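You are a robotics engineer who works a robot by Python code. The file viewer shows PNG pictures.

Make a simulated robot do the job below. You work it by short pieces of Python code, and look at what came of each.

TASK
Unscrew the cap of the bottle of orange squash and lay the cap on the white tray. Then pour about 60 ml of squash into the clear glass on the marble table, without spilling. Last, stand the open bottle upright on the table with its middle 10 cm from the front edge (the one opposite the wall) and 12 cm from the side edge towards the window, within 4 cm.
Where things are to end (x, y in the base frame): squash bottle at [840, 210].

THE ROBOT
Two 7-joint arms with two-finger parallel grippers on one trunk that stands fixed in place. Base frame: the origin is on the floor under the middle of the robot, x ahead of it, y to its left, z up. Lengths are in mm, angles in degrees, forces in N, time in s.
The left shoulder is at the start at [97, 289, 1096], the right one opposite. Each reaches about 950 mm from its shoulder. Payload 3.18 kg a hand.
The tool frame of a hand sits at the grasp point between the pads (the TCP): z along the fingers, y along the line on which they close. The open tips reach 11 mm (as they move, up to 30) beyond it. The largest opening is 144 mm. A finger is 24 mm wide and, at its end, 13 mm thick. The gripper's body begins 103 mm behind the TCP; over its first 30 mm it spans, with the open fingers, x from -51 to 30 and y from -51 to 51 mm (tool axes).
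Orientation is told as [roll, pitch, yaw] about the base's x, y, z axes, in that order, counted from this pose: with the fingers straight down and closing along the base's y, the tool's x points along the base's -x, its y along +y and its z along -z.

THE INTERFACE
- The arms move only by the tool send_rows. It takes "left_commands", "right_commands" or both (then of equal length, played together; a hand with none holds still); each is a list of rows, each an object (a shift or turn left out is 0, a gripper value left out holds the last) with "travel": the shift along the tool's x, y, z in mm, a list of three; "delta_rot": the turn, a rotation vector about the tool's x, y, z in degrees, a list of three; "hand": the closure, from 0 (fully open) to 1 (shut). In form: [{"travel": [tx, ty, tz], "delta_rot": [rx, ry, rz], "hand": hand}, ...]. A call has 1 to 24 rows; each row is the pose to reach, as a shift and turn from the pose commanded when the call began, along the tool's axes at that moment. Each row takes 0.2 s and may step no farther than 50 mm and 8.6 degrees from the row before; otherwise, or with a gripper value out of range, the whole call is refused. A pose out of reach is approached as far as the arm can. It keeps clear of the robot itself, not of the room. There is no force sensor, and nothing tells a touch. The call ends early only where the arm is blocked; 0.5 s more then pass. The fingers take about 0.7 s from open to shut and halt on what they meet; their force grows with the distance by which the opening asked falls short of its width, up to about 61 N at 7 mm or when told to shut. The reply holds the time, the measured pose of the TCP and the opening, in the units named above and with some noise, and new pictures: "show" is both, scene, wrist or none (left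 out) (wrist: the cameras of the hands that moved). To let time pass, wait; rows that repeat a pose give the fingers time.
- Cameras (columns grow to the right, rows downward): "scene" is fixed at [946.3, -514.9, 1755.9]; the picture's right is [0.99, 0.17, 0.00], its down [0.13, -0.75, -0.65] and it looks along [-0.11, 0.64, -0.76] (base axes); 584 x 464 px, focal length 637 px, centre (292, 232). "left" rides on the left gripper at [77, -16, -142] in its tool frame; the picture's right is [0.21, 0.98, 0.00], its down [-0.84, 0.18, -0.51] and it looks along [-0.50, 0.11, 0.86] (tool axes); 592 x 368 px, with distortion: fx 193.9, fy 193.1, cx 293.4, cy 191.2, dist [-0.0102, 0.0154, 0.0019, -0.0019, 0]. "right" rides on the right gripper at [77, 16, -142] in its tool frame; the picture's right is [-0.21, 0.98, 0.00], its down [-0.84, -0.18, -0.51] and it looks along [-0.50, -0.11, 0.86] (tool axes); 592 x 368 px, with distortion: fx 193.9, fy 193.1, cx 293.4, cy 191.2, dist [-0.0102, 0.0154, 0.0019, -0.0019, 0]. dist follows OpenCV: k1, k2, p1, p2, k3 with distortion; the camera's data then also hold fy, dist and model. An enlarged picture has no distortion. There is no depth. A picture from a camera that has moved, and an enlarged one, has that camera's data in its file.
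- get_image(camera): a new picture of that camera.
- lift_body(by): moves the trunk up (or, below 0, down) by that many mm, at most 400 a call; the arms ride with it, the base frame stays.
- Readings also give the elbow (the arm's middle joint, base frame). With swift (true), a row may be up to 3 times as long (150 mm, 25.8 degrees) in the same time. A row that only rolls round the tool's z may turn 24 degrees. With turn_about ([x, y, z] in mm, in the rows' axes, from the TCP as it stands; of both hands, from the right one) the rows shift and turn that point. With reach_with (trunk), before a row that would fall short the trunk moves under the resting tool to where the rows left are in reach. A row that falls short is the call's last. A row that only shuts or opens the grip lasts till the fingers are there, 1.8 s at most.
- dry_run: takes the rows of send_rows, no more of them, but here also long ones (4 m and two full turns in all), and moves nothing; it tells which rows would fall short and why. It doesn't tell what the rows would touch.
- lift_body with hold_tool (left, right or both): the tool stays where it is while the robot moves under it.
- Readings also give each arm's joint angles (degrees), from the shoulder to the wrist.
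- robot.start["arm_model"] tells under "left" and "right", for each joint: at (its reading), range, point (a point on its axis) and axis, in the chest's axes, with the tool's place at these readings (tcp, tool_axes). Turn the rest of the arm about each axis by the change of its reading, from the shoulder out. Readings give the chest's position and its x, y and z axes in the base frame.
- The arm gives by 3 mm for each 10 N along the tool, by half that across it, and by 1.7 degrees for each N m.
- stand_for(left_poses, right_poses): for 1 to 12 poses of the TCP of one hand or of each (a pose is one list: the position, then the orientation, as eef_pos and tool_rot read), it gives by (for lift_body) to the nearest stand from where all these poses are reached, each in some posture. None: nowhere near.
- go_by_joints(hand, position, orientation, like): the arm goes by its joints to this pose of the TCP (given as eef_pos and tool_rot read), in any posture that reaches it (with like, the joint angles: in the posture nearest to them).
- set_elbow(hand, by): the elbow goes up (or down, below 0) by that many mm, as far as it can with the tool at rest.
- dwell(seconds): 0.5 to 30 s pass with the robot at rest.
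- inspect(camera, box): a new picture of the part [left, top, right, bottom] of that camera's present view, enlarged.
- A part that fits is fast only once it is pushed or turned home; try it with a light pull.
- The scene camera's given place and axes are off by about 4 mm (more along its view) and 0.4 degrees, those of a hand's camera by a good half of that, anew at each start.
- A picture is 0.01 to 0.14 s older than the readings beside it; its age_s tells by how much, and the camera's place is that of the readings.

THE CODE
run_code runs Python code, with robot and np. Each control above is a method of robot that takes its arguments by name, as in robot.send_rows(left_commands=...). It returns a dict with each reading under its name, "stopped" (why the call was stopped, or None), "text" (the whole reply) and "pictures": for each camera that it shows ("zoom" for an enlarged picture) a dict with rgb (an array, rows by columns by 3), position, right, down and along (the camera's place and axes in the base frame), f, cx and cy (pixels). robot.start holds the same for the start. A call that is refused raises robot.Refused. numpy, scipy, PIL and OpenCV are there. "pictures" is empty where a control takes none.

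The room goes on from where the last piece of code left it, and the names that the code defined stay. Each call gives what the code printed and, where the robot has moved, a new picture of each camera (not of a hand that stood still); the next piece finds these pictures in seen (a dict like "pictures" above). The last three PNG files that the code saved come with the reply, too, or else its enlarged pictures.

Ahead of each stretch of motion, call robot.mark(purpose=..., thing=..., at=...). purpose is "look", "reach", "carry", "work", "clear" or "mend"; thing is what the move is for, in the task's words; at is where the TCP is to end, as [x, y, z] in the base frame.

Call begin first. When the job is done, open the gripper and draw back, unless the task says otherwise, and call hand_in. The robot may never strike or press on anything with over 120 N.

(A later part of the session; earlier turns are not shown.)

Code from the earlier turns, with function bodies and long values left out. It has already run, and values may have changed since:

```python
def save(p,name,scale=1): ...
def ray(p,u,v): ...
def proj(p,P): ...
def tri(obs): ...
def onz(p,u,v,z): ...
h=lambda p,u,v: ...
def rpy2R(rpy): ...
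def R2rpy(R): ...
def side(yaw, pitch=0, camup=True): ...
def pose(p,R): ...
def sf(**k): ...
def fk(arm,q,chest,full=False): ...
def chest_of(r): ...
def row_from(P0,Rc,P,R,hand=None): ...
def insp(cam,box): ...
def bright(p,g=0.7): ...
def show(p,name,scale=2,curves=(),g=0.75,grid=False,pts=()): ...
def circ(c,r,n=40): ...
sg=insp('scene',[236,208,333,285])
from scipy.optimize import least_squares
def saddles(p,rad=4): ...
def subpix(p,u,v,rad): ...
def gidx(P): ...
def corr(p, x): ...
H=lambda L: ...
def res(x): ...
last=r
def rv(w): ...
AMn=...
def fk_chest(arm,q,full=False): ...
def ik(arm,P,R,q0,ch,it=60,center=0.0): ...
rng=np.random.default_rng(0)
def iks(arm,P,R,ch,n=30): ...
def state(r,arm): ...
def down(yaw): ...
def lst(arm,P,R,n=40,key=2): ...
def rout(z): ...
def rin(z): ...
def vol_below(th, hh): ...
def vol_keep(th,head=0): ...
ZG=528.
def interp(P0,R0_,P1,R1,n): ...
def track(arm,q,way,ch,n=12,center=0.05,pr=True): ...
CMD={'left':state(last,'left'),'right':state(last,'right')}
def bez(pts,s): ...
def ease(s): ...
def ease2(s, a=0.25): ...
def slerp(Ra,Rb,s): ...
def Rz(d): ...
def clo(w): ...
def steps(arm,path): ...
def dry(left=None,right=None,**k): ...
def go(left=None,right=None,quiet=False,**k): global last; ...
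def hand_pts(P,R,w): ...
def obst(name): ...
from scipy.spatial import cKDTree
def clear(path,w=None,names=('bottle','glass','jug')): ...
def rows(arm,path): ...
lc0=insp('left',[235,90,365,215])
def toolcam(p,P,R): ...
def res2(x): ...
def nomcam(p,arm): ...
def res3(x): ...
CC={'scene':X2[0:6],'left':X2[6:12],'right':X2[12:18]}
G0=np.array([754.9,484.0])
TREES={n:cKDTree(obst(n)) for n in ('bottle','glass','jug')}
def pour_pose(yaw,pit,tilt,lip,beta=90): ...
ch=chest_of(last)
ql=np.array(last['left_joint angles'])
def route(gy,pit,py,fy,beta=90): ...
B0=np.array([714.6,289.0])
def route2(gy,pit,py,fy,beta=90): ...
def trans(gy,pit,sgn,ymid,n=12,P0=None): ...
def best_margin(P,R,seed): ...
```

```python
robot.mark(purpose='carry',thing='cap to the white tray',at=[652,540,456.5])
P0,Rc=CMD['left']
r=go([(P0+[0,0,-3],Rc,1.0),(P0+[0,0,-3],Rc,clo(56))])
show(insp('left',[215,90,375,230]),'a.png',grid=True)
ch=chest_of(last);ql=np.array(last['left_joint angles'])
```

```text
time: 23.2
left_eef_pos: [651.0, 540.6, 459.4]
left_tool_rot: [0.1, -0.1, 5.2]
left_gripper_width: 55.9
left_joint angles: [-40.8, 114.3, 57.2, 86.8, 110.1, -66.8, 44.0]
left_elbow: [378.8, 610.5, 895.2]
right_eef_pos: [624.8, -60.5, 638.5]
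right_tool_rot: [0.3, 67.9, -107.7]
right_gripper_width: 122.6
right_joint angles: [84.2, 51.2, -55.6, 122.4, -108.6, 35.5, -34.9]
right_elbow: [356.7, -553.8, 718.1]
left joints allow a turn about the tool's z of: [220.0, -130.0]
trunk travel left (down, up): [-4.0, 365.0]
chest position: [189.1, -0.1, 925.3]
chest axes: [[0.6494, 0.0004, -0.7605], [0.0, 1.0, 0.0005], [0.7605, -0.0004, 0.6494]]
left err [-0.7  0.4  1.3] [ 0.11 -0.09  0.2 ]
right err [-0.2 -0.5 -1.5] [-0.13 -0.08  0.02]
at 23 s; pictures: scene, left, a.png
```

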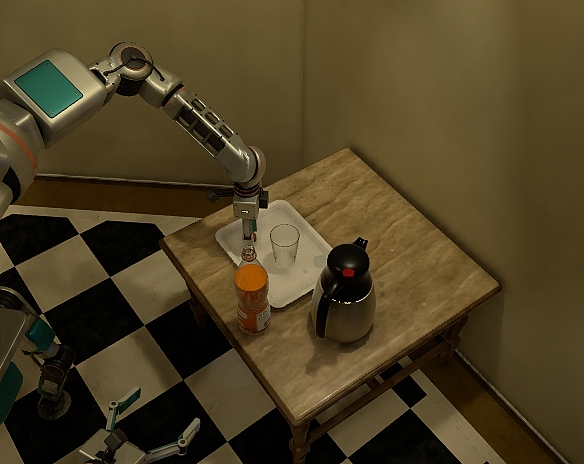

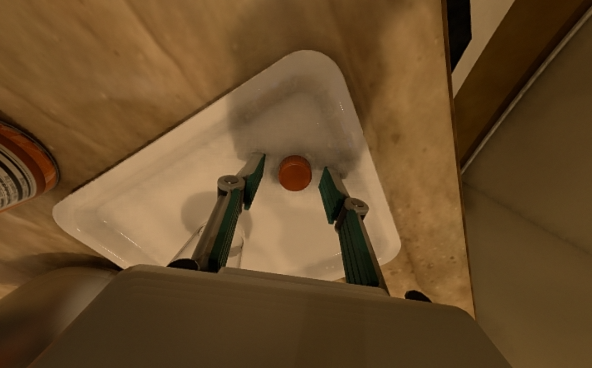

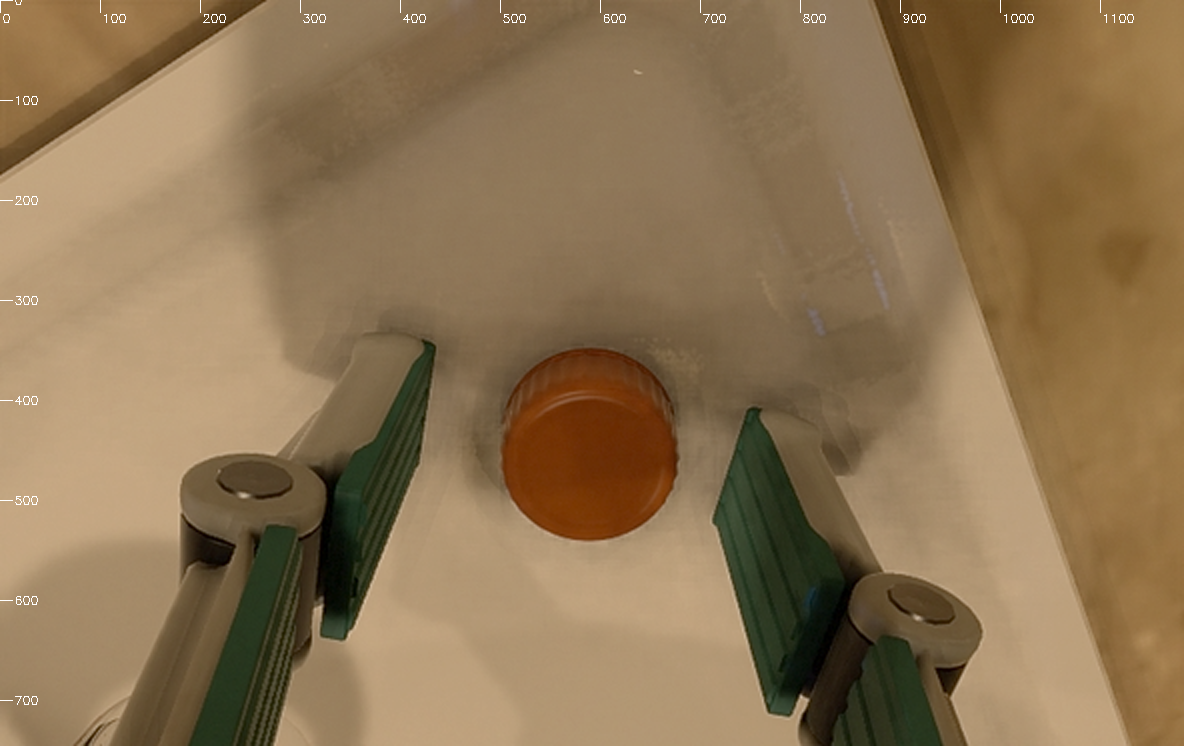

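```python
lg=insp('left',[150,170,260,280]);show(corr(lg,CC['left']),'a.png',grid=True,curves=[circ([*G0,429],24),circ([*G0,436],25)])
def trans(gy,pit,ymid,n,c1=150,c2=(560,470,600),back=190,u0=0.1,u1=0.95,end=75,sgn=-1):
    g=np.array([*B0,ZG]);Rg=side(gy,pit);P0=CMD['left'][0];out=[]
    for i in range(1,n+1):
        t=i/n;s=ease2(t,0.2)
        P=bez([P0,P0+[0,0,c1],c2,g-Rg[:,2]*back+[0,20,0],g-Rg[:,2]*end],s)
        u=ease2((t-u0)/(u1-u0),0.25);ur=ease2((t-0.1)/0.85,0.25)
        yaw=bez([[5],[ymid],[gy]],u)[0]
        out.append((P,side(yaw,90+(pit-90)*u)@Rz(sgn*180*(1-ur))))
    return out
fin=(np.array([830,198,ZG]),side(10,5))
cands=[]
for ymid in (-20,-45):
  for c2 in ((560,470,600),(600,470,540),(640,440,560)):
    for u1 in (0.95,0.7):
        T=trans(-12,5,ymid,22,c2=c2,u1=u1)
        Q=track('left',ql,T,ch,n=2,pr=False,center=0.0)
        t=robot.dry_run(left_commands=rows('left',T+[(np.array([*B0,ZG]),side(-12,5)),fin]),swift=True)['text']
        print(ymid,c2,u1,Q[-1].round(0),t[:120])
```

```text
-20 (560, 470, 600) 0.95 [ -56.  128.   32.  119.  -25. -104.  -10.] every row is in reach
-20 (560, 470, 600) 0.7 [ 22.  32. -10. 119. -67. -13. -83.] every row is in reach
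-20 (600, 470, 540) 0.95 [-62. 124.  40. 119. -31. -97. -17.] every row is in reach
-20 (600, 470, 540) 0.7 [  21.   11.    4.  119. -112.   14.  -64.] every row is in reach
-20 (640, 440, 560) 0.95 [-65. 122.  45. 119. -33. -94. -19.] every row is in reach
-20 (640, 440, 560) 0.7 [ 39.  56. -40. 119. -63. -46. -54.] every row is in reach
-45 (560, 470, 600) 0.95 [  21.   25.   -5.  119.  -43.   -5. -116.] every row is in reach
-45 (560, 470, 600) 0.7 [  21.   23.   -4.  119.  -15.   -4. -145.] left hand would fall short: row 24 (row 24: the arm would meet the robot's body; short by 79.0 mm and 15.0 degrees; anot
-45 (600, 470, 540) 0.95 [ 22.  31. -10. 119. -66. -12. -85.] every row is in reach
-45 (600, 470, 540) 0.7 [  21.   24.   -4.  119.  -31.   -4. -128.] left hand would fall short: row 24 (row 24: the arm would meet the robot's body; short by 67.0 mm and 11.0 degrees; anot
-45 (640, 440, 560) 0.95 [ 34.  53. -33. 119. -65. -40. -58.] every row is in reach
-45 (640, 440, 560) 0.7 [  21.   25.   -6.  119.  -48.   -6. -110.] every row is in reach
at 23 s; pictures: scene, a.png
```

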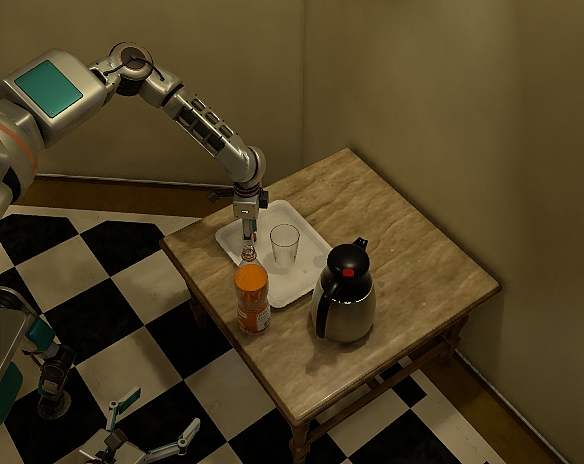

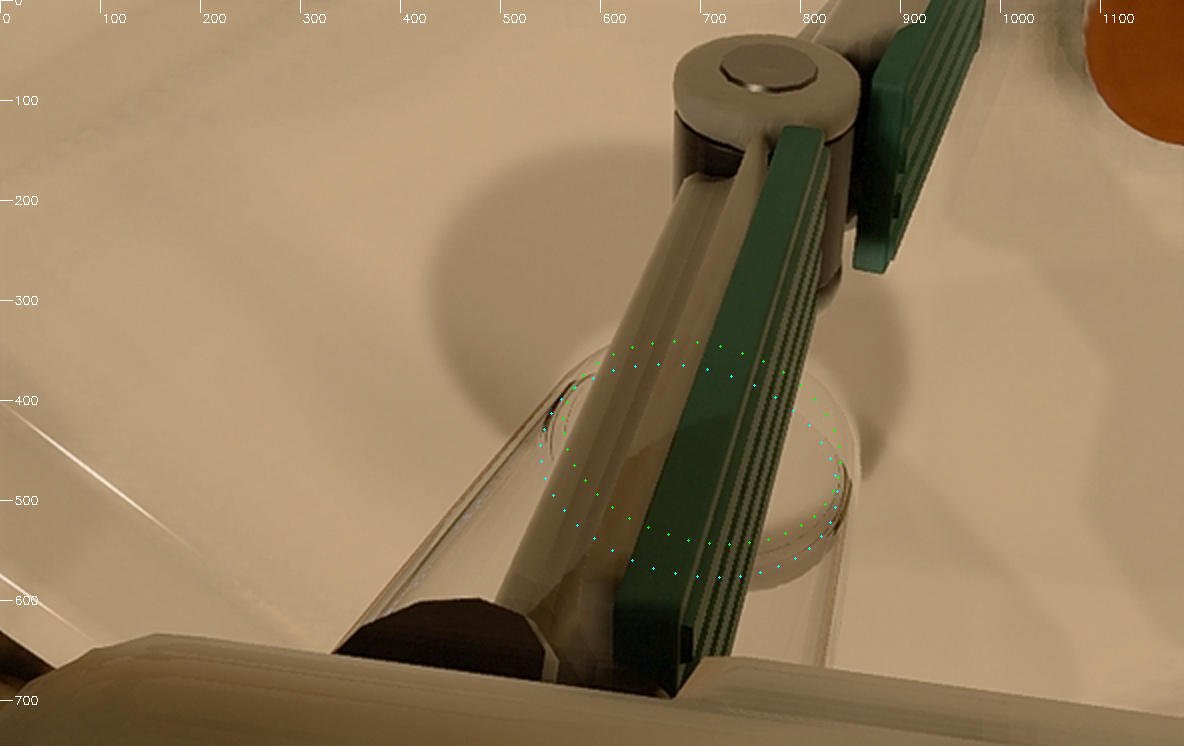

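```python
fin2=(np.array([830,100,ZG]),side(10,5))
for ymid,c2,u1 in [(-20,(560,470,600),0.95),(-20,(600,460,590),0.85),(-20,(640,440,560),0.7)]:
    T=trans(-12,5,ymid,22,c2=c2,u1=u1)
    Q=track('left',ql,T,ch,n=2,pr=False,center=0.0);print(Q[-1].round(0))
    print(robot.dry_run(left_commands=rows('left',T+[(np.array([*B0,ZG]),side(-12,5)),fin2]),swift=True)['text'])
    Pe,Re=T[-1]
    for a in (100,130,160,190):
        print(a,robot.dry_run(left_commands=rows('left',T+[(Pe,Re@Rz(a/2)),(Pe,Re@Rz(a))]),swift=True)['text'][:130])
    Hs=[hand_pts(p[0],p[1],120) for p in T[2:]]
    print({n:int(min(TREES[n].query(H_)[0].min() for H_ in Hs)) for n in TREES},[int(H_[:,2].min()) for H_ in Hs],steps('left',T))
```

```text
[ -56.  128.   32.  119.  -25. -104.  -10.]
every row is in reach
100 every row is in reach
130 every row is in reach
160 every row is in reach
190 left hand would fall short: row 24 (row 24: joint 5, 7 at its end (1 is at the shoulder); short by 2.0 mm and 21.0 degrees; anothe
{'bottle': 46, 'glass': 52, 'jug': 168} [471, 491, 510, 523, 529, 529, 526, 520, 514, 507, 500, 496, 495, 499, 505, 499, 495, 493, 491, 491] (np.float64(22.6), np.float64(16.5))
[ 36.  55. -38. 119. -64. -43. -55.]
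every row is in reach
100 every row is in reach
130 every row is in reach
160 every row is in reach
190 left hand would fall short: row 24 (row 24: joint 5, 7 at its end (1 is at the shoulder); short by 1.0 mm and 21.0 degrees; anothe
{'bottle': 46, 'glass': 52, 'jug': 168} [471, 490, 509, 520, 524, 523, 518, 511, 505, 499, 493, 490, 492, 498, 491, 489, 491, 492, 491, 491] (np.float64(21.7), np.float64(16.8))
[ 39.  56. -40. 119. -63. -46. -54.]
every row is in reach
100 every row is in reach
130 every row is in reach
160 every row is in reach
190 left hand would fall short: row 24 (row 24: joint 5, 7 at its end (1 is at the shoulder); short by 1.0 mm and 21.0 degrees; anothe
{'bottle': 46, 'glass': 48, 'jug': 168} [470, 488, 504, 512, 512, 507, 499, 491, 486, 482, 476, 475, 479, 481, 483, 487, 490, 492, 491, 491] (np.float64(20.2), np.float64(17.4))
at 23 s; pictures: scene
```

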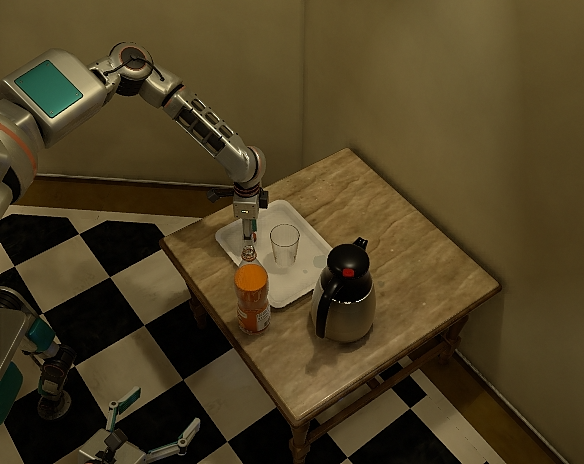

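```python
T=trans(-12,5,-20,22,c2=(600,460,590),u1=0.85)
L=[(p[0],p[1],clo(56+(122-56)*ease((i-3)/9))) for i,p in enumerate(T)]
robot.mark(purpose='reach',thing='bottle of orange squash',at=[float(B0[0]),float(B0[1]),ZG])
r=go(L,swift=True)
```

```text
time: 28.0
left_eef_pos: [640.6, 305.0, 532.6]
left_tool_rot: [1.5, 85.1, 169.7]
left_gripper_width: 121.5
left_joint angles: [28.1, 46.1, -24.3, 118.9, -68.5, -31.1, -63.3]
left_elbow: [134.8, 541.6, 655.0]
right_eef_pos: [625.5, -60.3, 638.8]
right_tool_rot: [0.3, 67.9, -107.7]
right_gripper_width: 122.8
right_joint angles: [84.4, 51.3, -55.6, 122.5, -108.7, 35.5, -34.7]
right_elbow: [358.8, -554.1, 717.4]
left joints allow a turn about the tool's z of: [130.0, -360.0]
trunk travel left (down, up): [-4.0, 365.0]
chest position: [190.5, 0.7, 923.7]
chest axes: [[0.6479, 0.0, -0.7617], [0.0, 1.0, 0.0], [0.7617, 0.0, 0.6479]]
left err [-0.92  0.47 -1.94] [-0.15 -0.07  0.21]
right err [ 0.5 -0.3 -1.2] [-0.13 -0.08  0.02]
at 28 s; pictures: scene, left
```

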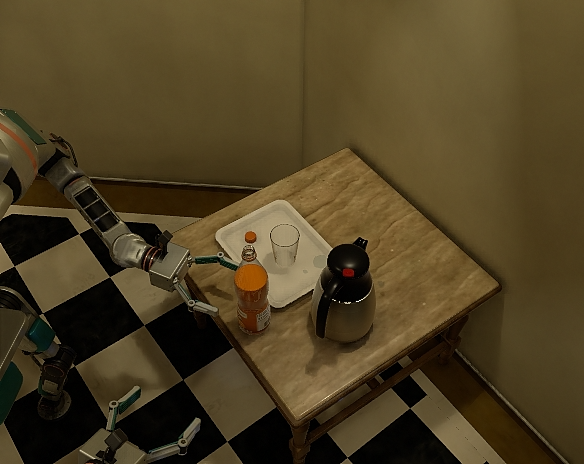

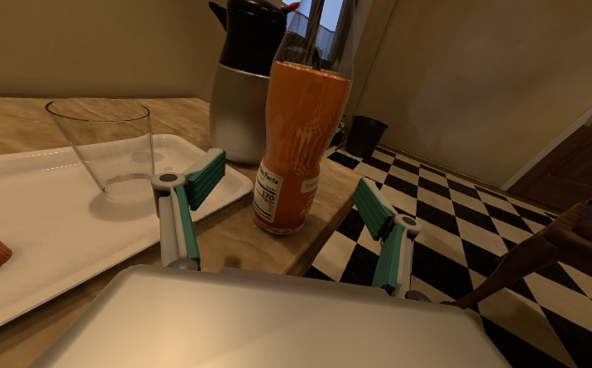

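```python
lg2=insp('left',[35,85,175,225]);lb3=insp('left',[225,0,380,250])
lg2c=corr(lg2,CC['left']);lb3c=corr(lb3,CC['left'])
show(lg2c,'a.png',grid=True,curves=[circ([*G0,533.5],36.26)])
show(lb3c,'b.png',grid=True,curves=[circ([*B0,611.9],36.7),circ([*B0,528],32.3),circ([*B0,426],35.5)])
lg3=insp('left',[85,160,170,215]);show(lg3,'c.png',grid=True)
print(lg2c['position'])
```

```text
[509.88 349.11 620.64]
at 28 s; pictures: a.png, b.png, c.png
```

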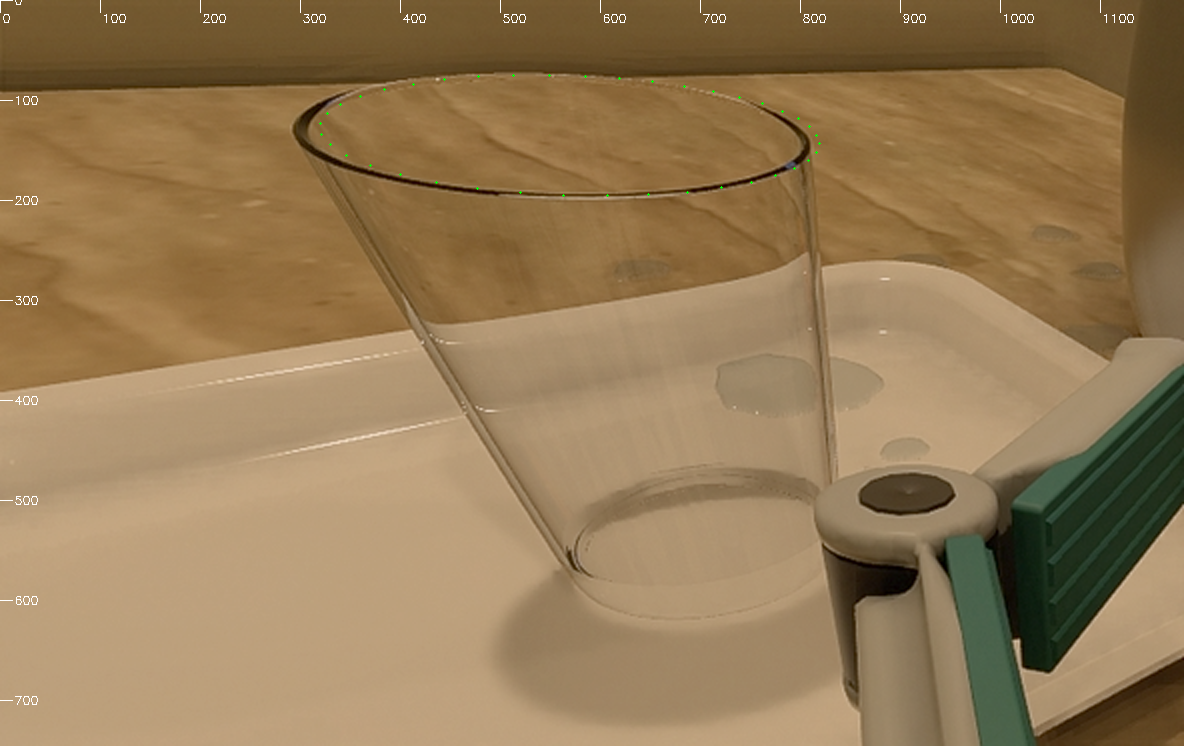

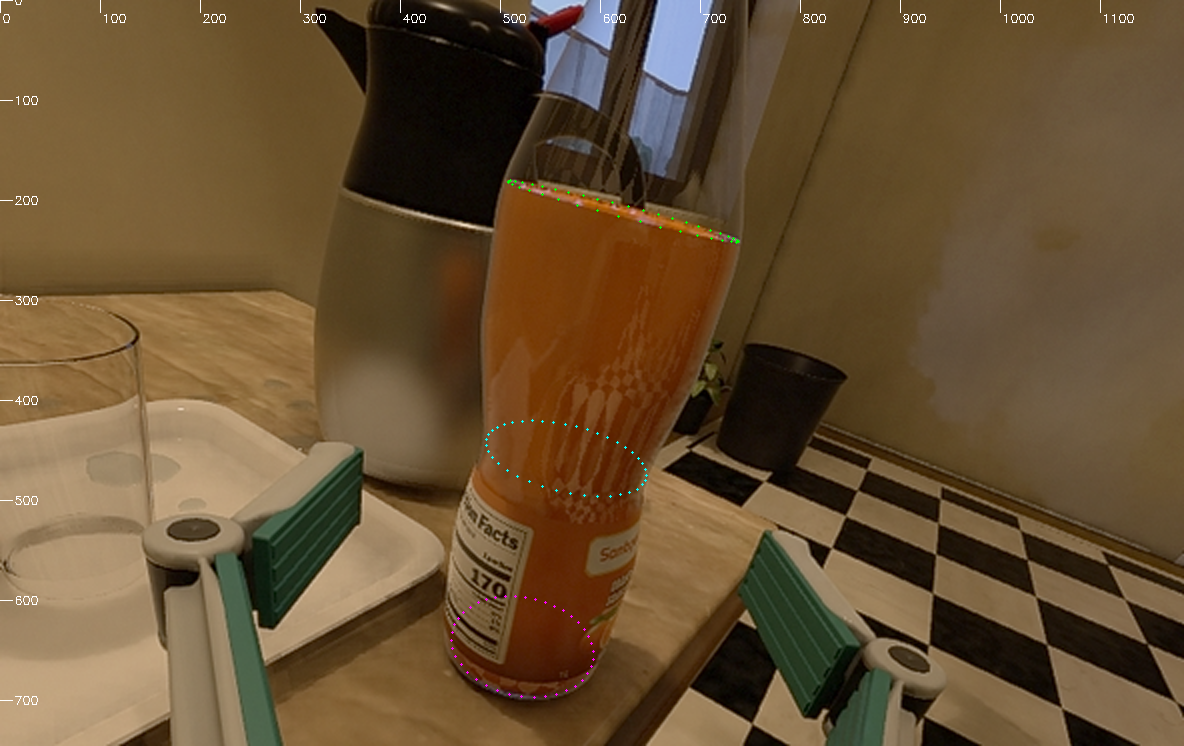

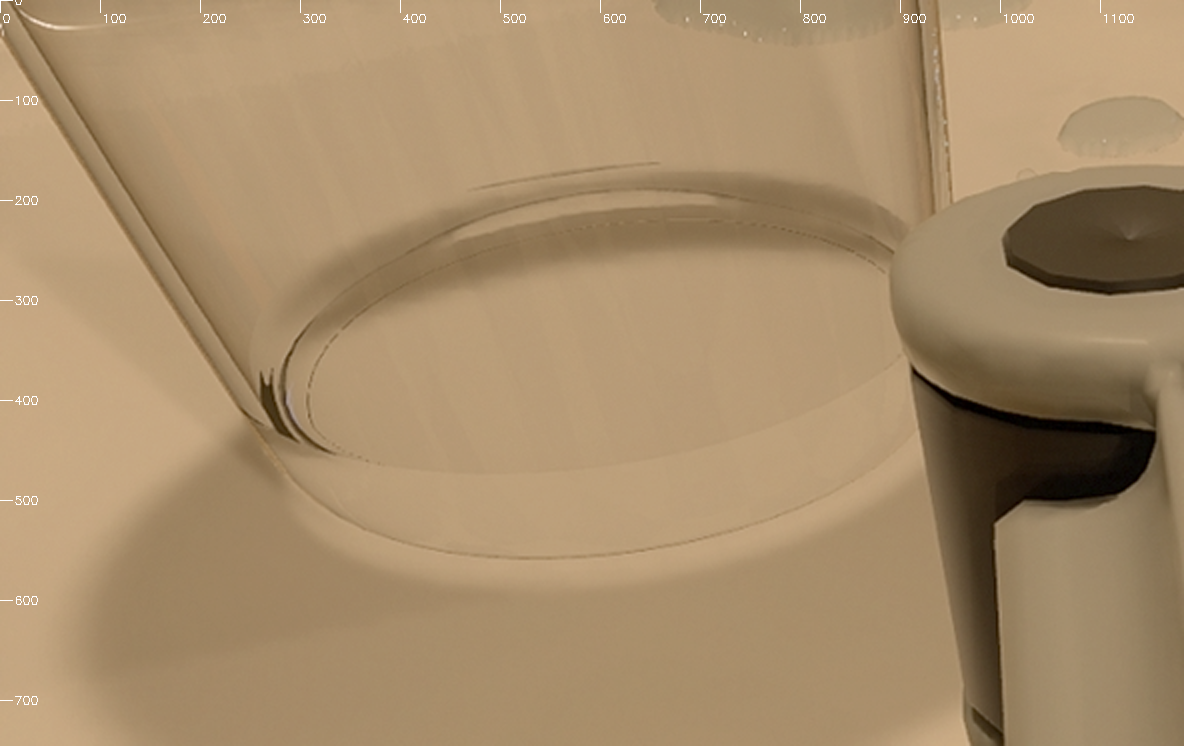

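```python
lg3c=corr(lg3,CC['left'])
rimp=H([(301,129),(330,100),(440,78),(520,74),(740,99),(804,146),(720,188),(580,196),(450,187),(350,163)])
sets={'outer_bottom':H([(285,470),(350,524),(450,551),(540,558),(650,548),(780,513),(880,460)]),
'base_top':H([(240,410),(340,455),(400,467),(500,473),(650,459),(800,413),(900,358)]),
'dashed':H([(308,400),(345,325),(450,265),(600,226),(700,220),(800,235),(885,270),(335,452)]),
'solid':H([(281,385),(330,302),(450,228),(640,188),(800,215)])}
def rg_(x):
    r=[np.linalg.norm(onz(lg2c,u,v,x[2])[:2]-x[:2])-36.26 for u,v in rimp]
    for i,(k,Lp) in enumerate(sets.items()):
        r+=[np.linalg.norm(onz(lg3c,u,v,x[3+2*i])[:2]-x[:2])-x[4+2*i] for u,v in Lp]
    return np.array(r)
s=least_squares(rg_,[755,484,533.5,428,25,436,26,433,23,436,24]);print(s.x,np.abs(rg_(s.x)).max());print(rg_(s.x))
gx=s.x
# wall: outer and inner outline rays
def closest(p,u,v,c):
    zz=np.arange(420,540,0.25);d=[np.linalg.norm(onz(p,u,v,z)[:2]-c) for z in zz];i=np.argmin(d);return zz[i],round(d[i],2)
print([closest(lg3c,u,v,gx[:2]) for u,v in H([(60,130),(150,272),(230,397),(85,120),(170,255),(245,375),(944,100),(925,100)])])
print([closest(lg2c,u,v,gx[:2]) for u,v in H([(318,170),(380,272),(818,200),(828,350),(806,200),(817,350)])])
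print(tri([h(corr(sg,CC['scene']),826,752),h(corr(lc0,CC['left']),111,317),h(lg2c,905,449)]))
```

```text
[753.3  486.01 533.57 430.86  26.29 442.18  28.23 435.13  23.34 438.53  23.69] 1.62507453734829
[-0.44 -0.31 -0.31  0.15  0.78 -0.07  1.15 -0.07 -0.28 -0.84  0.12 -0.04 -0.08  0.19  0.21  0.01 -0.41  0.08 -0.08 -0.02  0.04  0.2  -0.17 -0.05
 -0.05  0.16  0.03  0.17  0.14 -0.48 -0.13  0.15  0.74 -0.43  0.42  0.9  -1.63]
[(np.float64(468.5), np.float64(30.87)), (np.float64(453.75), np.float64(29.36)), (np.float64(439.5), np.float64(27.86)), (np.float64(469.0), np.float64(29.21)), (np.float64(455.0), np.float64(27.74)), (np.float64(441.5), np.float64(26.35)), (np.float64(459.75), np.float64(29.8)), (np.float64(459.75), np.float64(28.27))]
[(np.float64(527.5), np.float64(35.99)), (np.float64(508.75), np.float64(34.31)), (np.float64(520.5), np.float64(36.46)), (np.float64(484.25), np.float64(32.33)), (np.float64(520.5), np.float64(34.27)), (np.float64(484.25), np.float64(30.18))]
(array([810.4, 460.9, 430.2]), [0.6, 0.6, 1.0])
at 28 s; pictures: none, as the robot has not moved
```

```python
ch=chest_of(last);ql=np.array(last['left_joint angles'])
G0=np.array([754.2,485.0]);TREES['glass']=cKDTree(obst('glass'))
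def pour_path(py,gy=-12,pit=5,n=22,tend=76,lipz=560,back=14):
    g=np.array([*B0,ZG]);a=np.radians(py+90);d=np.array([np.cos(a),np.sin(a),0])
    Pe,_=pour_pose(py,pit,tend,np.array([*G0,lipz])-d*back)
    out=[]
    for i in range(1,n+1):
        t=i/n
        tilt=tend*ease2((t-0.14)/0.86,0.35)
        yaw=gy+(py-gy)*ease((t-0.1)/0.7)
        _,R=pour_pose(yaw,pit,tilt,[0,0,0])
        P=bez([g,g+[0,0,50],Pe+[0,0,45],Pe],ease2(t,0.25))
        out.append((P,R))
    return out
for py in (-12,-25,-35,-45):
    for seed in (ql,[60,70,-65,119,-65,-55,-40]):
        q0,_,_=ik('left',*CMD['left'],seed,ch)
        Q=track('left',q0,[(np.array([*B0,ZG]),side(-12,5))]+pour_path(py),ch,n=3,pr=False,center=0.0)
        Q=np.array(Q);print(py,fk('left',q0,ch,True)[2][3].round(0),Q[0].round(0),Q[-1].round(0),'min j6',np.abs(Q[:,5]).min().round(0),'max step',np.abs(np.diff(Q,axis=0)).max(0).round(0))
```

```text
-12 [135. 544. 656.] [ 42.  42. -30. 111. -59. -28. -73.] [ 35.  25.  -8. 106. -39.   4. -45.] min j6 0.0 max step [1. 2. 2. 1. 2. 3. 3.]
-12 [241. 603. 726.] [ 66.  57. -64. 111. -52. -52. -50.] [ 54.  54. -48. 106. -73. -39.  34.] min j6 39.0 max step [1. 1. 1. 1. 3. 1. 8.]
-25 [135. 544. 656.] [ 42.  42. -30. 111. -59. -28. -73.] [ 30.  34.  -4. 105. -43.  22. -43.] min j6 0.0 max step [2. 2. 4. 1. 2. 6. 4.]
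-25 [241. 603. 726.] [ 66.  57. -64. 111. -52. -52. -50.] [ 61.  66. -62. 105. -96. -42.  64.] min j6 37.0 max step [ 1.  1.  1.  1.  5.  2. 11.]
-35 [135. 544. 656.] [ 42.  42. -30. 111. -59. -28. -73.] [ 28.  38.  -0. 102. -48.  39. -45.] min j6 5.0 max step [ 3.  4.  7.  2.  5. 10.  5.]
-35 [241. 603. 726.] [ 66.  57. -64. 111. -52. -52. -50.] [  69.   71.  -72.  102. -112.  -48.   87.] min j6 37.0 max step [ 1.  2.  2.  2.  8.  3. 14.]
-45 [135. 544. 656.] [ 42.  42. -30. 111. -59. -28. -73.] [ 29.  42.   1.  96. -51.  57. -49.] min j6 4.0 max step [ 4.  7. 10.  2. 10. 16.  6.]
-45 [241. 603. 726.] [ 66.  57. -64. 111. -52. -52. -50.] [  75.   74.  -80.   96. -126.  -58.  106.] min j6 36.0 max step [ 2.  2.  3.  2. 10.  3. 17.]
at 28 s; pictures: none, as the robot has not moved
```

```python
robot.mark(purpose='reach',thing='bottle of orange squash',at=[714.6,289,527.5])
P0,Rc=CMD['left'];gC=np.array([*B0,527.5])+[0.5,-0.3,1.9]
n=7
L=[(P0+(gC-P0)*ease(i/n),Rc,clo(122-30*ease((i-3)/4))) for i in range(1,n+1)]+[(gC,Rc,clo(76)),(gC,Rc,1.0)]
r=go(L)
lb4=insp('left',[170,0,430,290]);show(lb4,'a.png',grid=True)
s6=insp('scene',[195,225,320,340]);show(corr(s6,CC['scene']),'b.png',grid=True,curves=[circ([*B0,708],12.8),circ([*B0,611.5],36.7)])
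```

```text
time: 31.1
left_eef_pos: [714.6, 288.7, 526.9]
left_tool_rot: [0.6, 84.9, 168.8]
left_gripper_width: 69.0
left_joint angles: [42.4, 41.6, -29.6, 110.3, -58.9, -27.8, -73.0]
left_elbow: [194.1, 519.9, 624.4]
right_eef_pos: [625.4, -60.3, 638.8]
right_tool_rot: [0.3, 67.9, -107.7]
right_gripper_width: 122.8
right_joint angles: [84.4, 51.3, -55.6, 122.5, -108.6, 35.5, -34.8]
right_elbow: [358.8, -554.1, 717.4]
left joints allow a turn about the tool's z of: [130.0, -320.0]
trunk travel left (down, up): [-4.0, 365.0]
chest position: [190.5, 0.7, 923.7]
chest axes: [[0.6479, 0.0, -0.7617], [0.0, 1.0, 0.0], [0.7617, 0.0, 0.6479]]
left err [-0.5  0.  -2.5] [-0.03  0.11  0.2 ]
right err [ 0.4 -0.3 -1.2] [-0.13 -0.08  0.02]
at 31 s; pictures: scene, left, a.png, b.png
```

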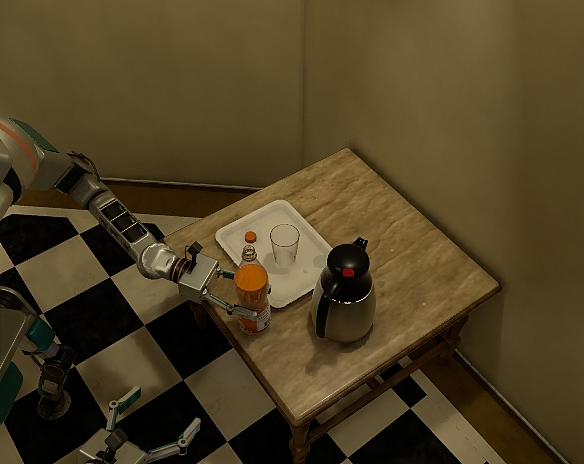

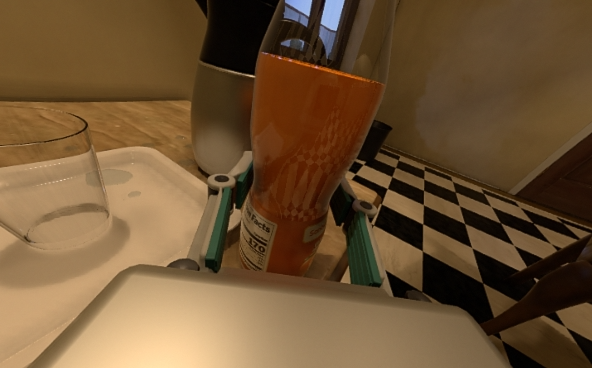

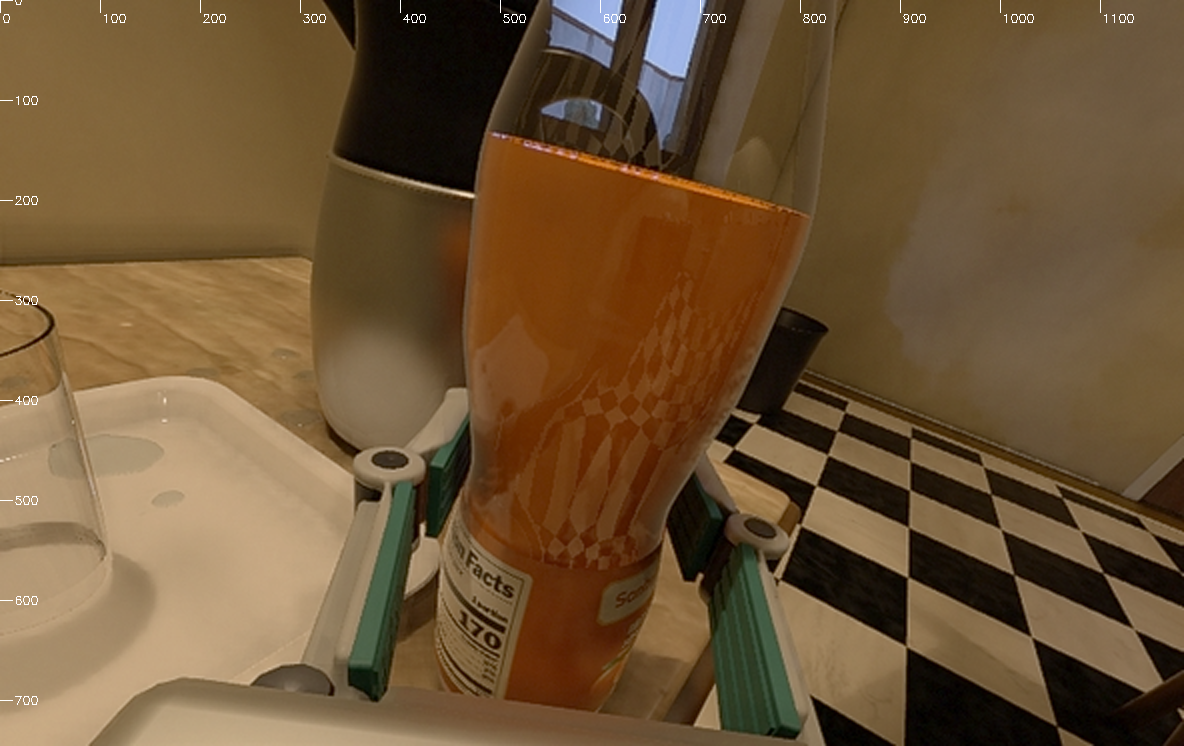

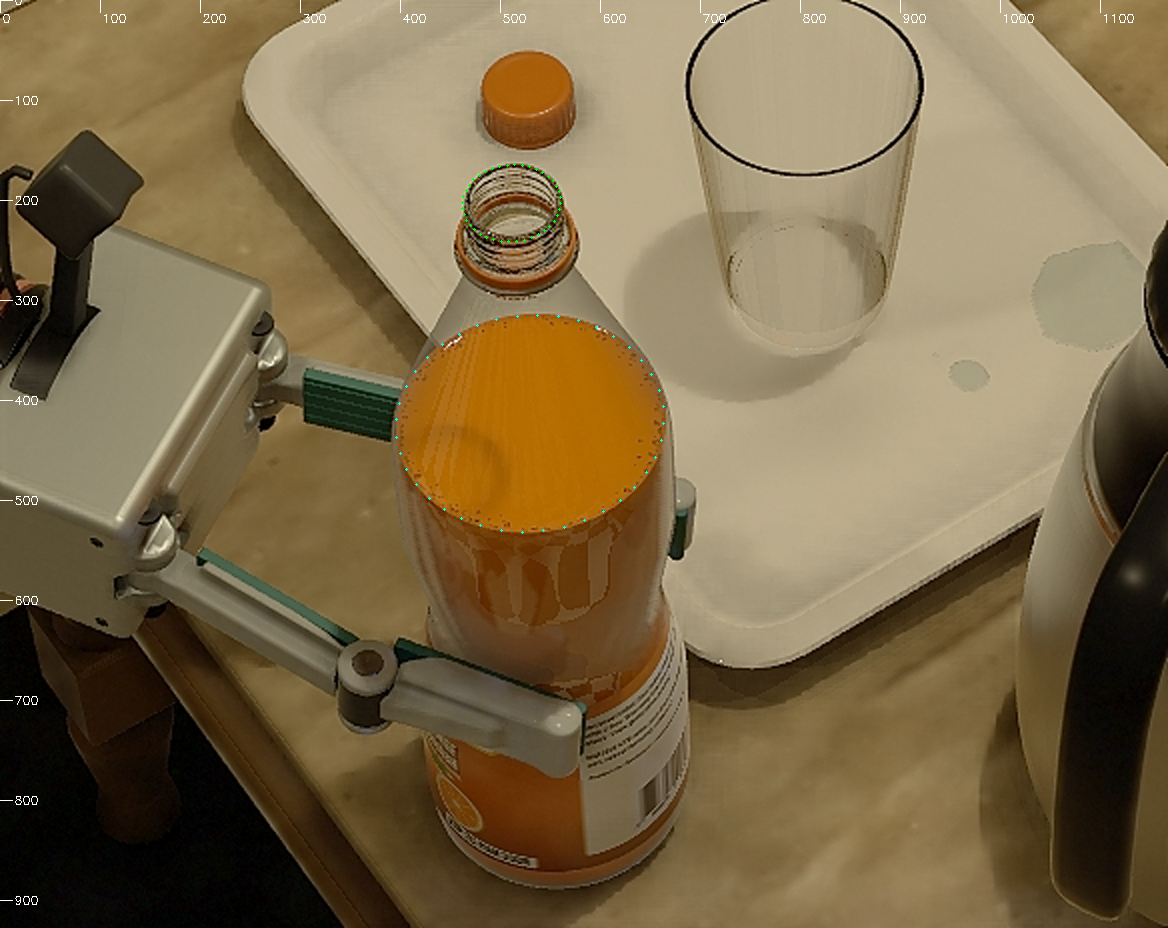

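```python
PG,RGm=state(last,'left'); PG=np.array([714.6,288.9,527.1])
OFFL=PG-CMD['left'][0]; print(OFFL)
ZG=527.1;ZM=708.5;PY=-35
def pour_pose(yaw,pit,tilt,lip,beta=90):
    a=np.radians(yaw+beta);d=np.array([np.cos(a),np.sin(a),0]);ax=np.cross([0,0,1],d)
    Q=rv(ax*np.radians(tilt))
    return np.array(lip)-Q@(d*12+np.array([0,0,ZM-ZG])),Q@side(yaw,pit)
DP=np.array([np.cos(np.radians(PY+90)),np.sin(np.radians(PY+90)),0])
def lip_at(tilt): return np.array([*G0,np.interp(tilt,[60,72,78],[610,572,557])])-DP*np.interp(tilt,[60,72,78],[25,11,8])
def pp(tilt):
    P,R=pour_pose(PY,5,tilt,lip_at(tilt));return P-OFFL,R,1.0
BOT=(obst('bottle')-[*B0,ZG])@side(-12,5); BOT=BOT[obst('bottle')[:,2]<=710]
def report(path):
    for p in path:
        P=p[0]+OFFL;Bp=P+BOT@p[1].T;H_=hand_pts(P,p[1],69)
        ax=p[1]@side(-12,5).T@[0,0,1];m=P+ax*(ZM-ZG)
        ont=lambda X:X[(X[:,0]+X[:,1]>895)]
        ontray=lambda X:X[(X[:,0]+X[:,1]>1070)&(X[:,1]-X[:,0]>-440)]
        mn=lambda X:int(X[:,2].min()) if len(X) else None
        print(P.round(0),'tilt',round(np.degrees(np.arccos(ax[2])),1),'mouth',m.round(0),'B-glass',int(TREES['glass'].query(Bp)[0].min()),'B-jug',int(TREES['jug'].query(Bp)[0].min()),'H-glass',int(TREES['glass'].query(H_)[0].min()),'H-jug',int(TREES['jug'].query(H_)[0].min()),'zB',mn(ont(Bp)),mn(ontray(Bp)),'zH',mn(ont(H_)),mn(ontray(H_)))
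n=24;g=CMD['left'][0].copy();Pe=pp(72)[0];L1=[]
for i in range(1,n+1):
    t=i/n
    tilt=72*ease2((t-0.1)/0.9,0.38)
    yaw=-12+(PY+12)*ease((t-0.1)/0.65)
    L1.append((bez([g,g+[0,0,50],Pe+[0,0,25],Pe],ease2(t/0.92,0.25)),pour_pose(yaw,5,tilt,[0,0,0])[1],1.0))
report(L1);report([pp(t) for t in (75,78,81,84)])
dry(L1);dry(L1[::2]+[pp(t) for t in (72,76,80,84,88)])
```

```text
[-0.5  0.2 -2.3]
[715. 289. 528.] tilt 0.0 mouth [715. 289. 709.] B-glass 127 B-jug 93 H-glass 101 H-jug 91 zB 424 None zH 486 513
[715. 289. 530.] tilt 0.0 mouth [715. 289. 712.] B-glass 127 B-jug 93 H-glass 101 H-jug 91 zB 427 None zH 488 515
[714. 289. 534.] tilt 0.1 mouth [714. 290. 715.] B-glass 127 B-jug 94 H-glass 101 H-jug 91 zB 430 None zH 492 519
[713. 290. 539.] tilt 0.8 mouth [714. 292. 720.] B-glass 126 B-jug 95 H-glass 101 H-jug 92 zB 435 None zH 495 523
[711. 291. 544.] tilt 2.2 mouth [713. 298. 725.] B-glass 126 B-jug 98 H-glass 100 H-jug 94 zB 439 None zH 499 527
[708. 293. 548.] tilt 4.2 mouth [711. 306. 729.] B-glass 125 B-jug 101 H-glass 99 H-jug 96 zB 443 None zH 502 530
[704. 296. 552.] tilt 6.9 mouth [710. 317. 732.] B-glass 125 B-jug 106 H-glass 98 H-jug 100 zB 445 None zH 503 532
[699. 299. 554.] tilt 10.3 mouth [709. 330. 733.] B-glass 123 B-jug 111 H-glass 95 H-jug 104 zB 447 None zH 503 531
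[693. 303. 556.] tilt 14.3 mouth [709. 344. 732.] B-glass 120 B-jug 118 H-glass 93 H-jug 108 zB 448 615 zH 501 553
[687. 306. 556.] tilt 18.9 mouth [710. 360. 728.] B-glass 115 B-jug 125 H-glass 90 H-jug 112 zB 448 599 zH 498 549
[681. 310. 555.] tilt 24.2 mouth [713. 377. 721.] B-glass 109 B-jug 130 H-glass 89 H-jug 116 zB 448 588 zH 494 None
[675. 314. 554.] tilt 29.5 mouth [716. 393. 712.] B-glass 103 B-jug 131 H-glass 89 H-jug 120 zB 448 581 zH 490 None
[669. 318. 552.] tilt 34.9 mouth [720. 408. 700.] B-glass 95 B-jug 132 H-glass 91 H-jug 125 zB 449 573 zH 485 None
[663. 321. 549.] tilt 40.3 mouth [724. 422. 687.] B-glass 86 B-jug 133 H-glass 94 H-jug 131 zB 450 564 zH 481 None
[658. 324. 546.] tilt 45.7 mouth [728. 434. 672.] B-glass 77 B-jug 132 H-glass 98 H-jug 136 zB 450 554 zH 476 None
[654. 327. 542.] tilt 51.0 mouth [733. 444. 656.] B-glass 68 B-jug 131 H-glass 103 H-jug 142 zB 451 545 zH 472 None
[650. 329. 538.] tilt 56.0 mouth [736. 453. 639.] B-glass 59 B-jug 129 H-glass 107 H-jug 146 zB 451 535 zH 468 562
[648. 331. 534.] tilt 60.2 mouth [739. 460. 624.] B-glass 50 B-jug 128 H-glass 112 H-jug 150 zB 454 527 zH 465 552
[647. 331. 531.] tilt 63.8 mouth [741. 465. 611.] B-glass 42 B-jug 126 H-glass 116 H-jug 152 zB 458 521 zH 463 543
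[647. 332. 529.] tilt 66.8 mouth [743. 468. 601.] B-glass 35 B-jug 124 H-glass 119 H-jug 154 zB 461 516 zH 462 536
[647. 332. 528.] tilt 69.1 mouth [744. 470. 593.] B-glass 29 B-jug 123 H-glass 121 H-jug 155 zB 463 512 zH 461 531
[647. 332. 527.] tilt 70.7 mouth [745. 472. 587.] B-glass 25 B-jug 122 H-glass 123 H-jug 155 zB 466 510 zH 461 528
[647. 332. 527.] tilt 71.7 mouth [746. 473. 584.] B-glass 23 B-jug 122 H-glass 123 H-jug 156 zB 467 509 zH 461 526
[647. 332. 527.] tilt 72.0 mouth [746. 473. 583.] B-glass 22 B-jug 122 H-glass 123 H-jug 156 zB 467 508 zH 462 526
[646. 331. 529.] tilt 75.0 mouth [747. 475. 576.] B-glass 18 B-jug 121 H-glass 121 H-jug 158 zB 473 507 zH 464 523
[646. 331. 531.] tilt 78.0 mouth [748. 476. 569.] B-glass 13 B-jug 120 H-glass 120 H-jug 159 zB 478 505 zH 466 520
[646. 330. 540.] tilt 81.0 mouth [749. 477. 569.] B-glass 14 B-jug 121 H-glass 121 H-jug 162 zB 492 512 zH 475 524
[645. 330. 550.] tilt 84.0 mouth [749. 477. 569.] B-glass 16 B-jug 123 H-glass 121 H-jug 164 zB 504 518 zH 485 561
L steps (np.float64(7.4), np.float64(5.8))
every row is in reach
L steps (np.float64(14.7), np.float64(11.5))
every row is in reach
at 31 s; pictures: scene
```

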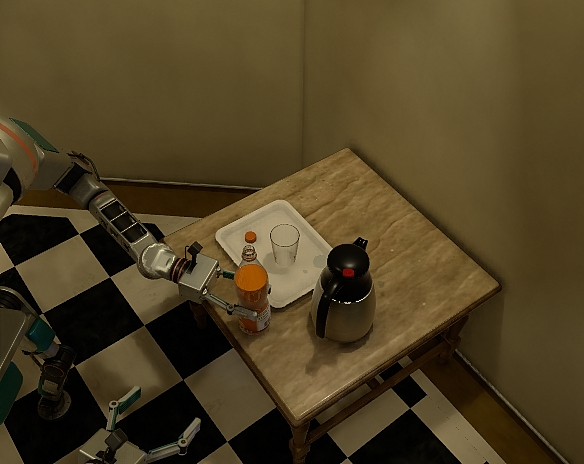

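```python
def lip_at(tilt): return np.array([*G0,np.interp(tilt,[55,68,72,78],[625,586,574,559])])-DP*np.interp(tilt,[55,68,72,78],[35,13,11,8])
n=24;g=CMD['left'][0].copy();Pe=pp(68)[0];L1=[]
for i in range(1,n+1):
    t=i/n
    tilt=68*ease2((t-0.1)/0.9,0.38)
    yaw=-12+(PY+12)*ease((t-0.1)/0.65)
    L1.append((bez([g,g+[0,0,55],Pe+[0,0,25],Pe],ease2(t/0.92,0.22)),pour_pose(yaw,5,tilt,[0,0,0])[1],1.0))
report(L1[2::4]+L1[-1:])
t=dry(L1)
if 'every row' in t:
    robot.mark(purpose='carry',thing='bottle of orange squash to the clear glass',at=[float(v) for v in Pe+OFFL])
    r=go(L1)
    s7=insp('scene',[170,195,330,330]);s7c=corr(s7,CC['scene'])
    P,R=state(r,'left');ax=R@side(-12,5).T@[0,0,1];print('tilt',np.degrees(np.arccos(ax[2])))
    ring=lambda z,r_:P+((circ([0,0,z-ZG],r_,24))@side(-12,5))@R.T
    show(s7c,'a.png',grid=True,curves=[ring(ZM,12.8),circ([*G0,533.5],36.26),ring(430,38)])
    r7=corr(insp('right',[215,25,325,125]),CC['right']);show(r7,'b.png',grid=True,curves=[ring(ZM,12.8),circ([*G0,533.5],36.26)])
```

```text
[714. 289. 535.] tilt 0.1 mouth [714. 290. 717.] B-glass 126 B-jug 94 H-glass 101 H-jug 91 zB 432 None zH 493 520
[703. 297. 555.] tilt 6.5 mouth [709. 316. 735.] B-glass 124 B-jug 106 H-glass 97 H-jug 101 zB 449 None zH 507 535
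[681. 311. 558.] tilt 22.8 mouth [711. 374. 725.] B-glass 111 B-jug 130 H-glass 89 H-jug 116 zB 451 592 zH 498 None
[660. 325. 548.] tilt 43.1 mouth [727. 429. 681.] B-glass 81 B-jug 133 H-glass 94 H-jug 134 zB 451 560 zH 480 None
[648. 332. 533.] tilt 60.3 mouth [739. 462. 623.] B-glass 48 B-jug 128 H-glass 111 H-jug 150 zB 454 526 zH 464 551
[648. 333. 529.] tilt 67.7 mouth [744. 470. 598.] B-glass 32 B-jug 123 H-glass 118 H-jug 153 zB 462 513 zH 462 535
[648. 333. 529.] tilt 68.0 mouth [744. 471. 597.] B-glass 31 B-jug 123 H-glass 119 H-jug 153 zB 463 513 zH 462 534
L steps (np.float64(7.1), np.float64(5.5))
every row is in reach
time: 36.1
left_eef_pos: [648.3, 333.4, 529.0]
left_tool_rot: [87.8, 22.1, -130.2]
left_gripper_width: 75.2
left_joint angles: [28.7, 35.6, 2.5, 101.2, -55.2, 41.4, -47.6]
left_elbow: [127.7, 500.7, 621.5]
right_eef_pos: [625.7, -60.1, 638.4]
right_tool_rot: [0.3, 67.9, -107.8]
right_gripper_width: 122.4
right_joint angles: [84.2, 51.2, -55.6, 122.4, -108.5, 35.4, -34.9]
right_elbow: [358.4, -555.2, 716.9]
left joints allow a turn about the tool's z of: [130.0, -290.0]
trunk travel left (down, up): [-4.0, 365.0]
chest position: [189.6, 1.3, 924.7]
chest axes: [[0.6494, -0.0002, -0.7604], [0.0, 1.0, -0.0003], [0.7604, 0.0002, 0.6494]]
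left err [ 0.11  0.71 -2.47] [0.25 0.01 0.26]
right err [ 0.7 -0.1 -1.6] [-0.13 -0.08 -0.08]
tilt 67.79679856640789
at 36 s; pictures: scene, left, a.png, b.png
```

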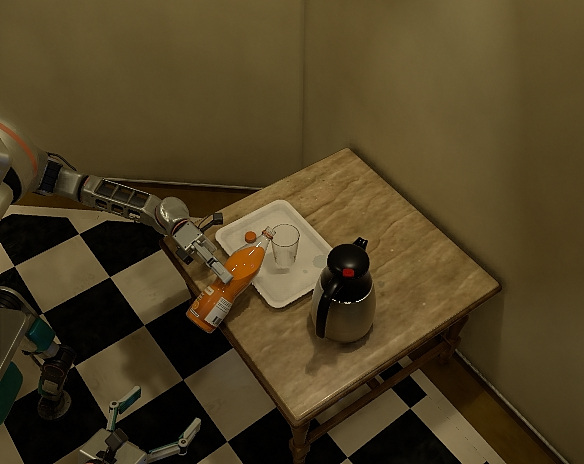

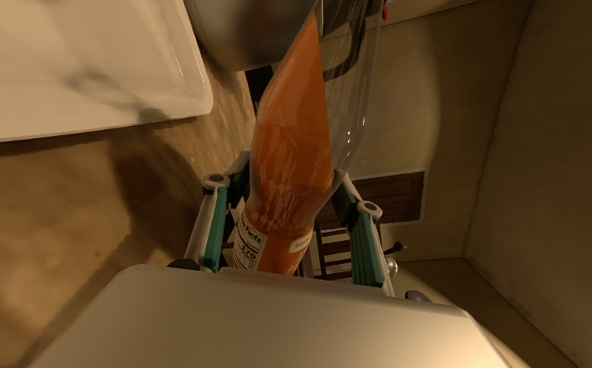

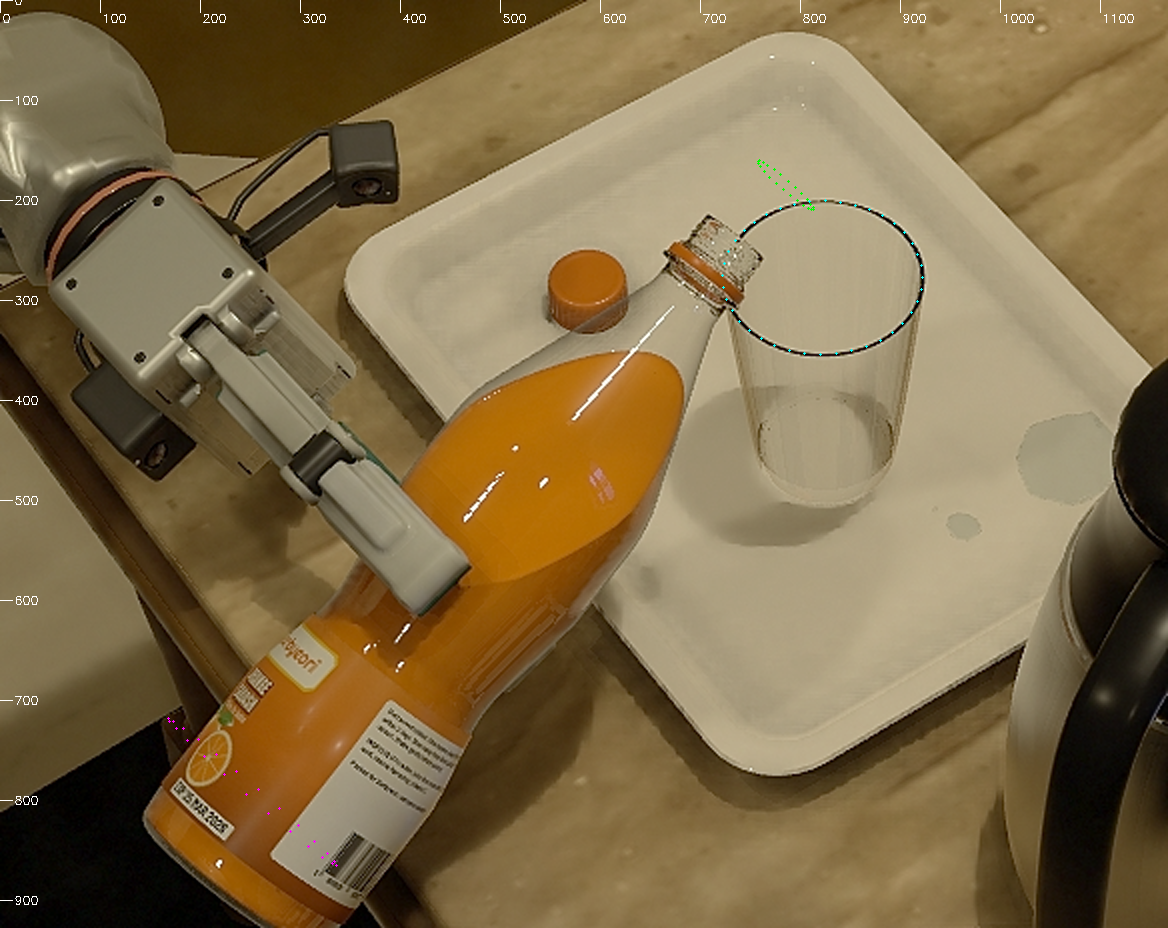

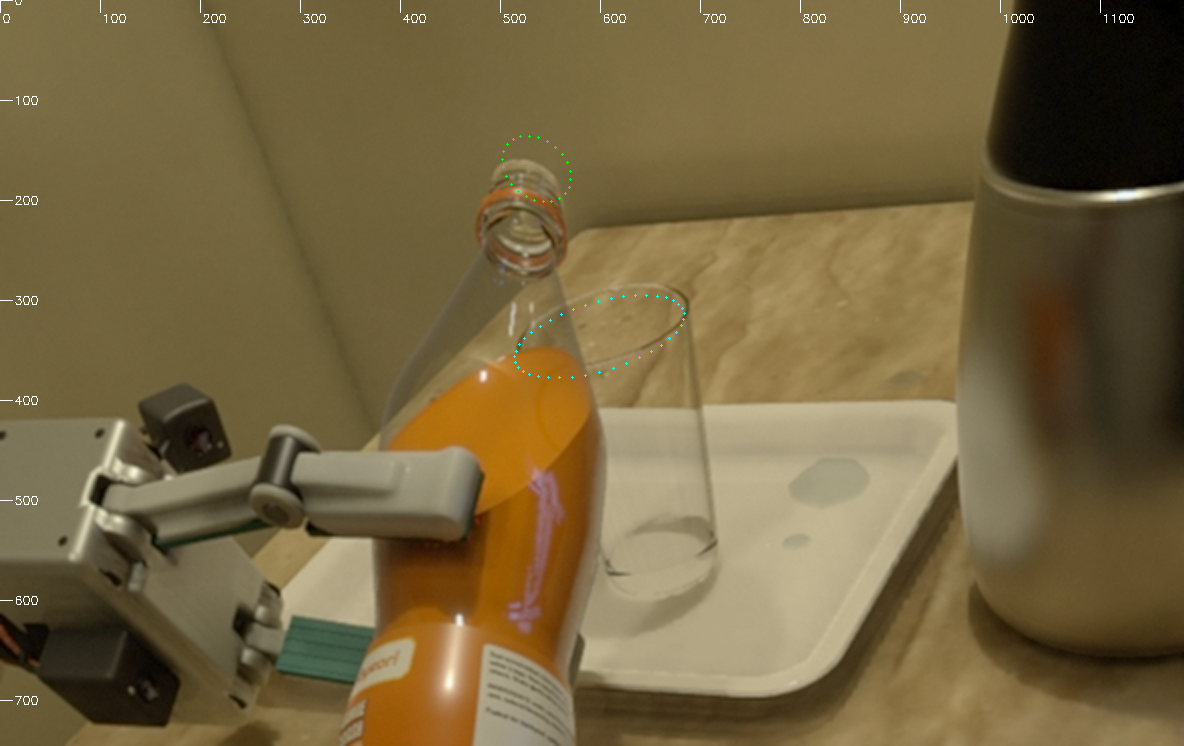

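```python
print(tri([h(s7c,736,237),h(r7,526,190)]), 'expected',P+ax*(ZM-ZG))
lb5=insp('left',[170,0,430,290]);show(lb5,'a.png',grid=True)
s8=insp('scene',[175,255,275,345]);s8c=corr(s8,CC['scene']);show(s8c,'b.png',grid=True)
r8=insp('right',[200,40,330,170]);r8c=corr(r8,CC['right']);show(r8c,'c.png',grid=True)
```

```text
(array([732.4, 442.4, 600.4]), [0.1, 0.1]) expected [744.16 471.31 597.55]
at 36 s; pictures: a.png, b.png, c.png
```

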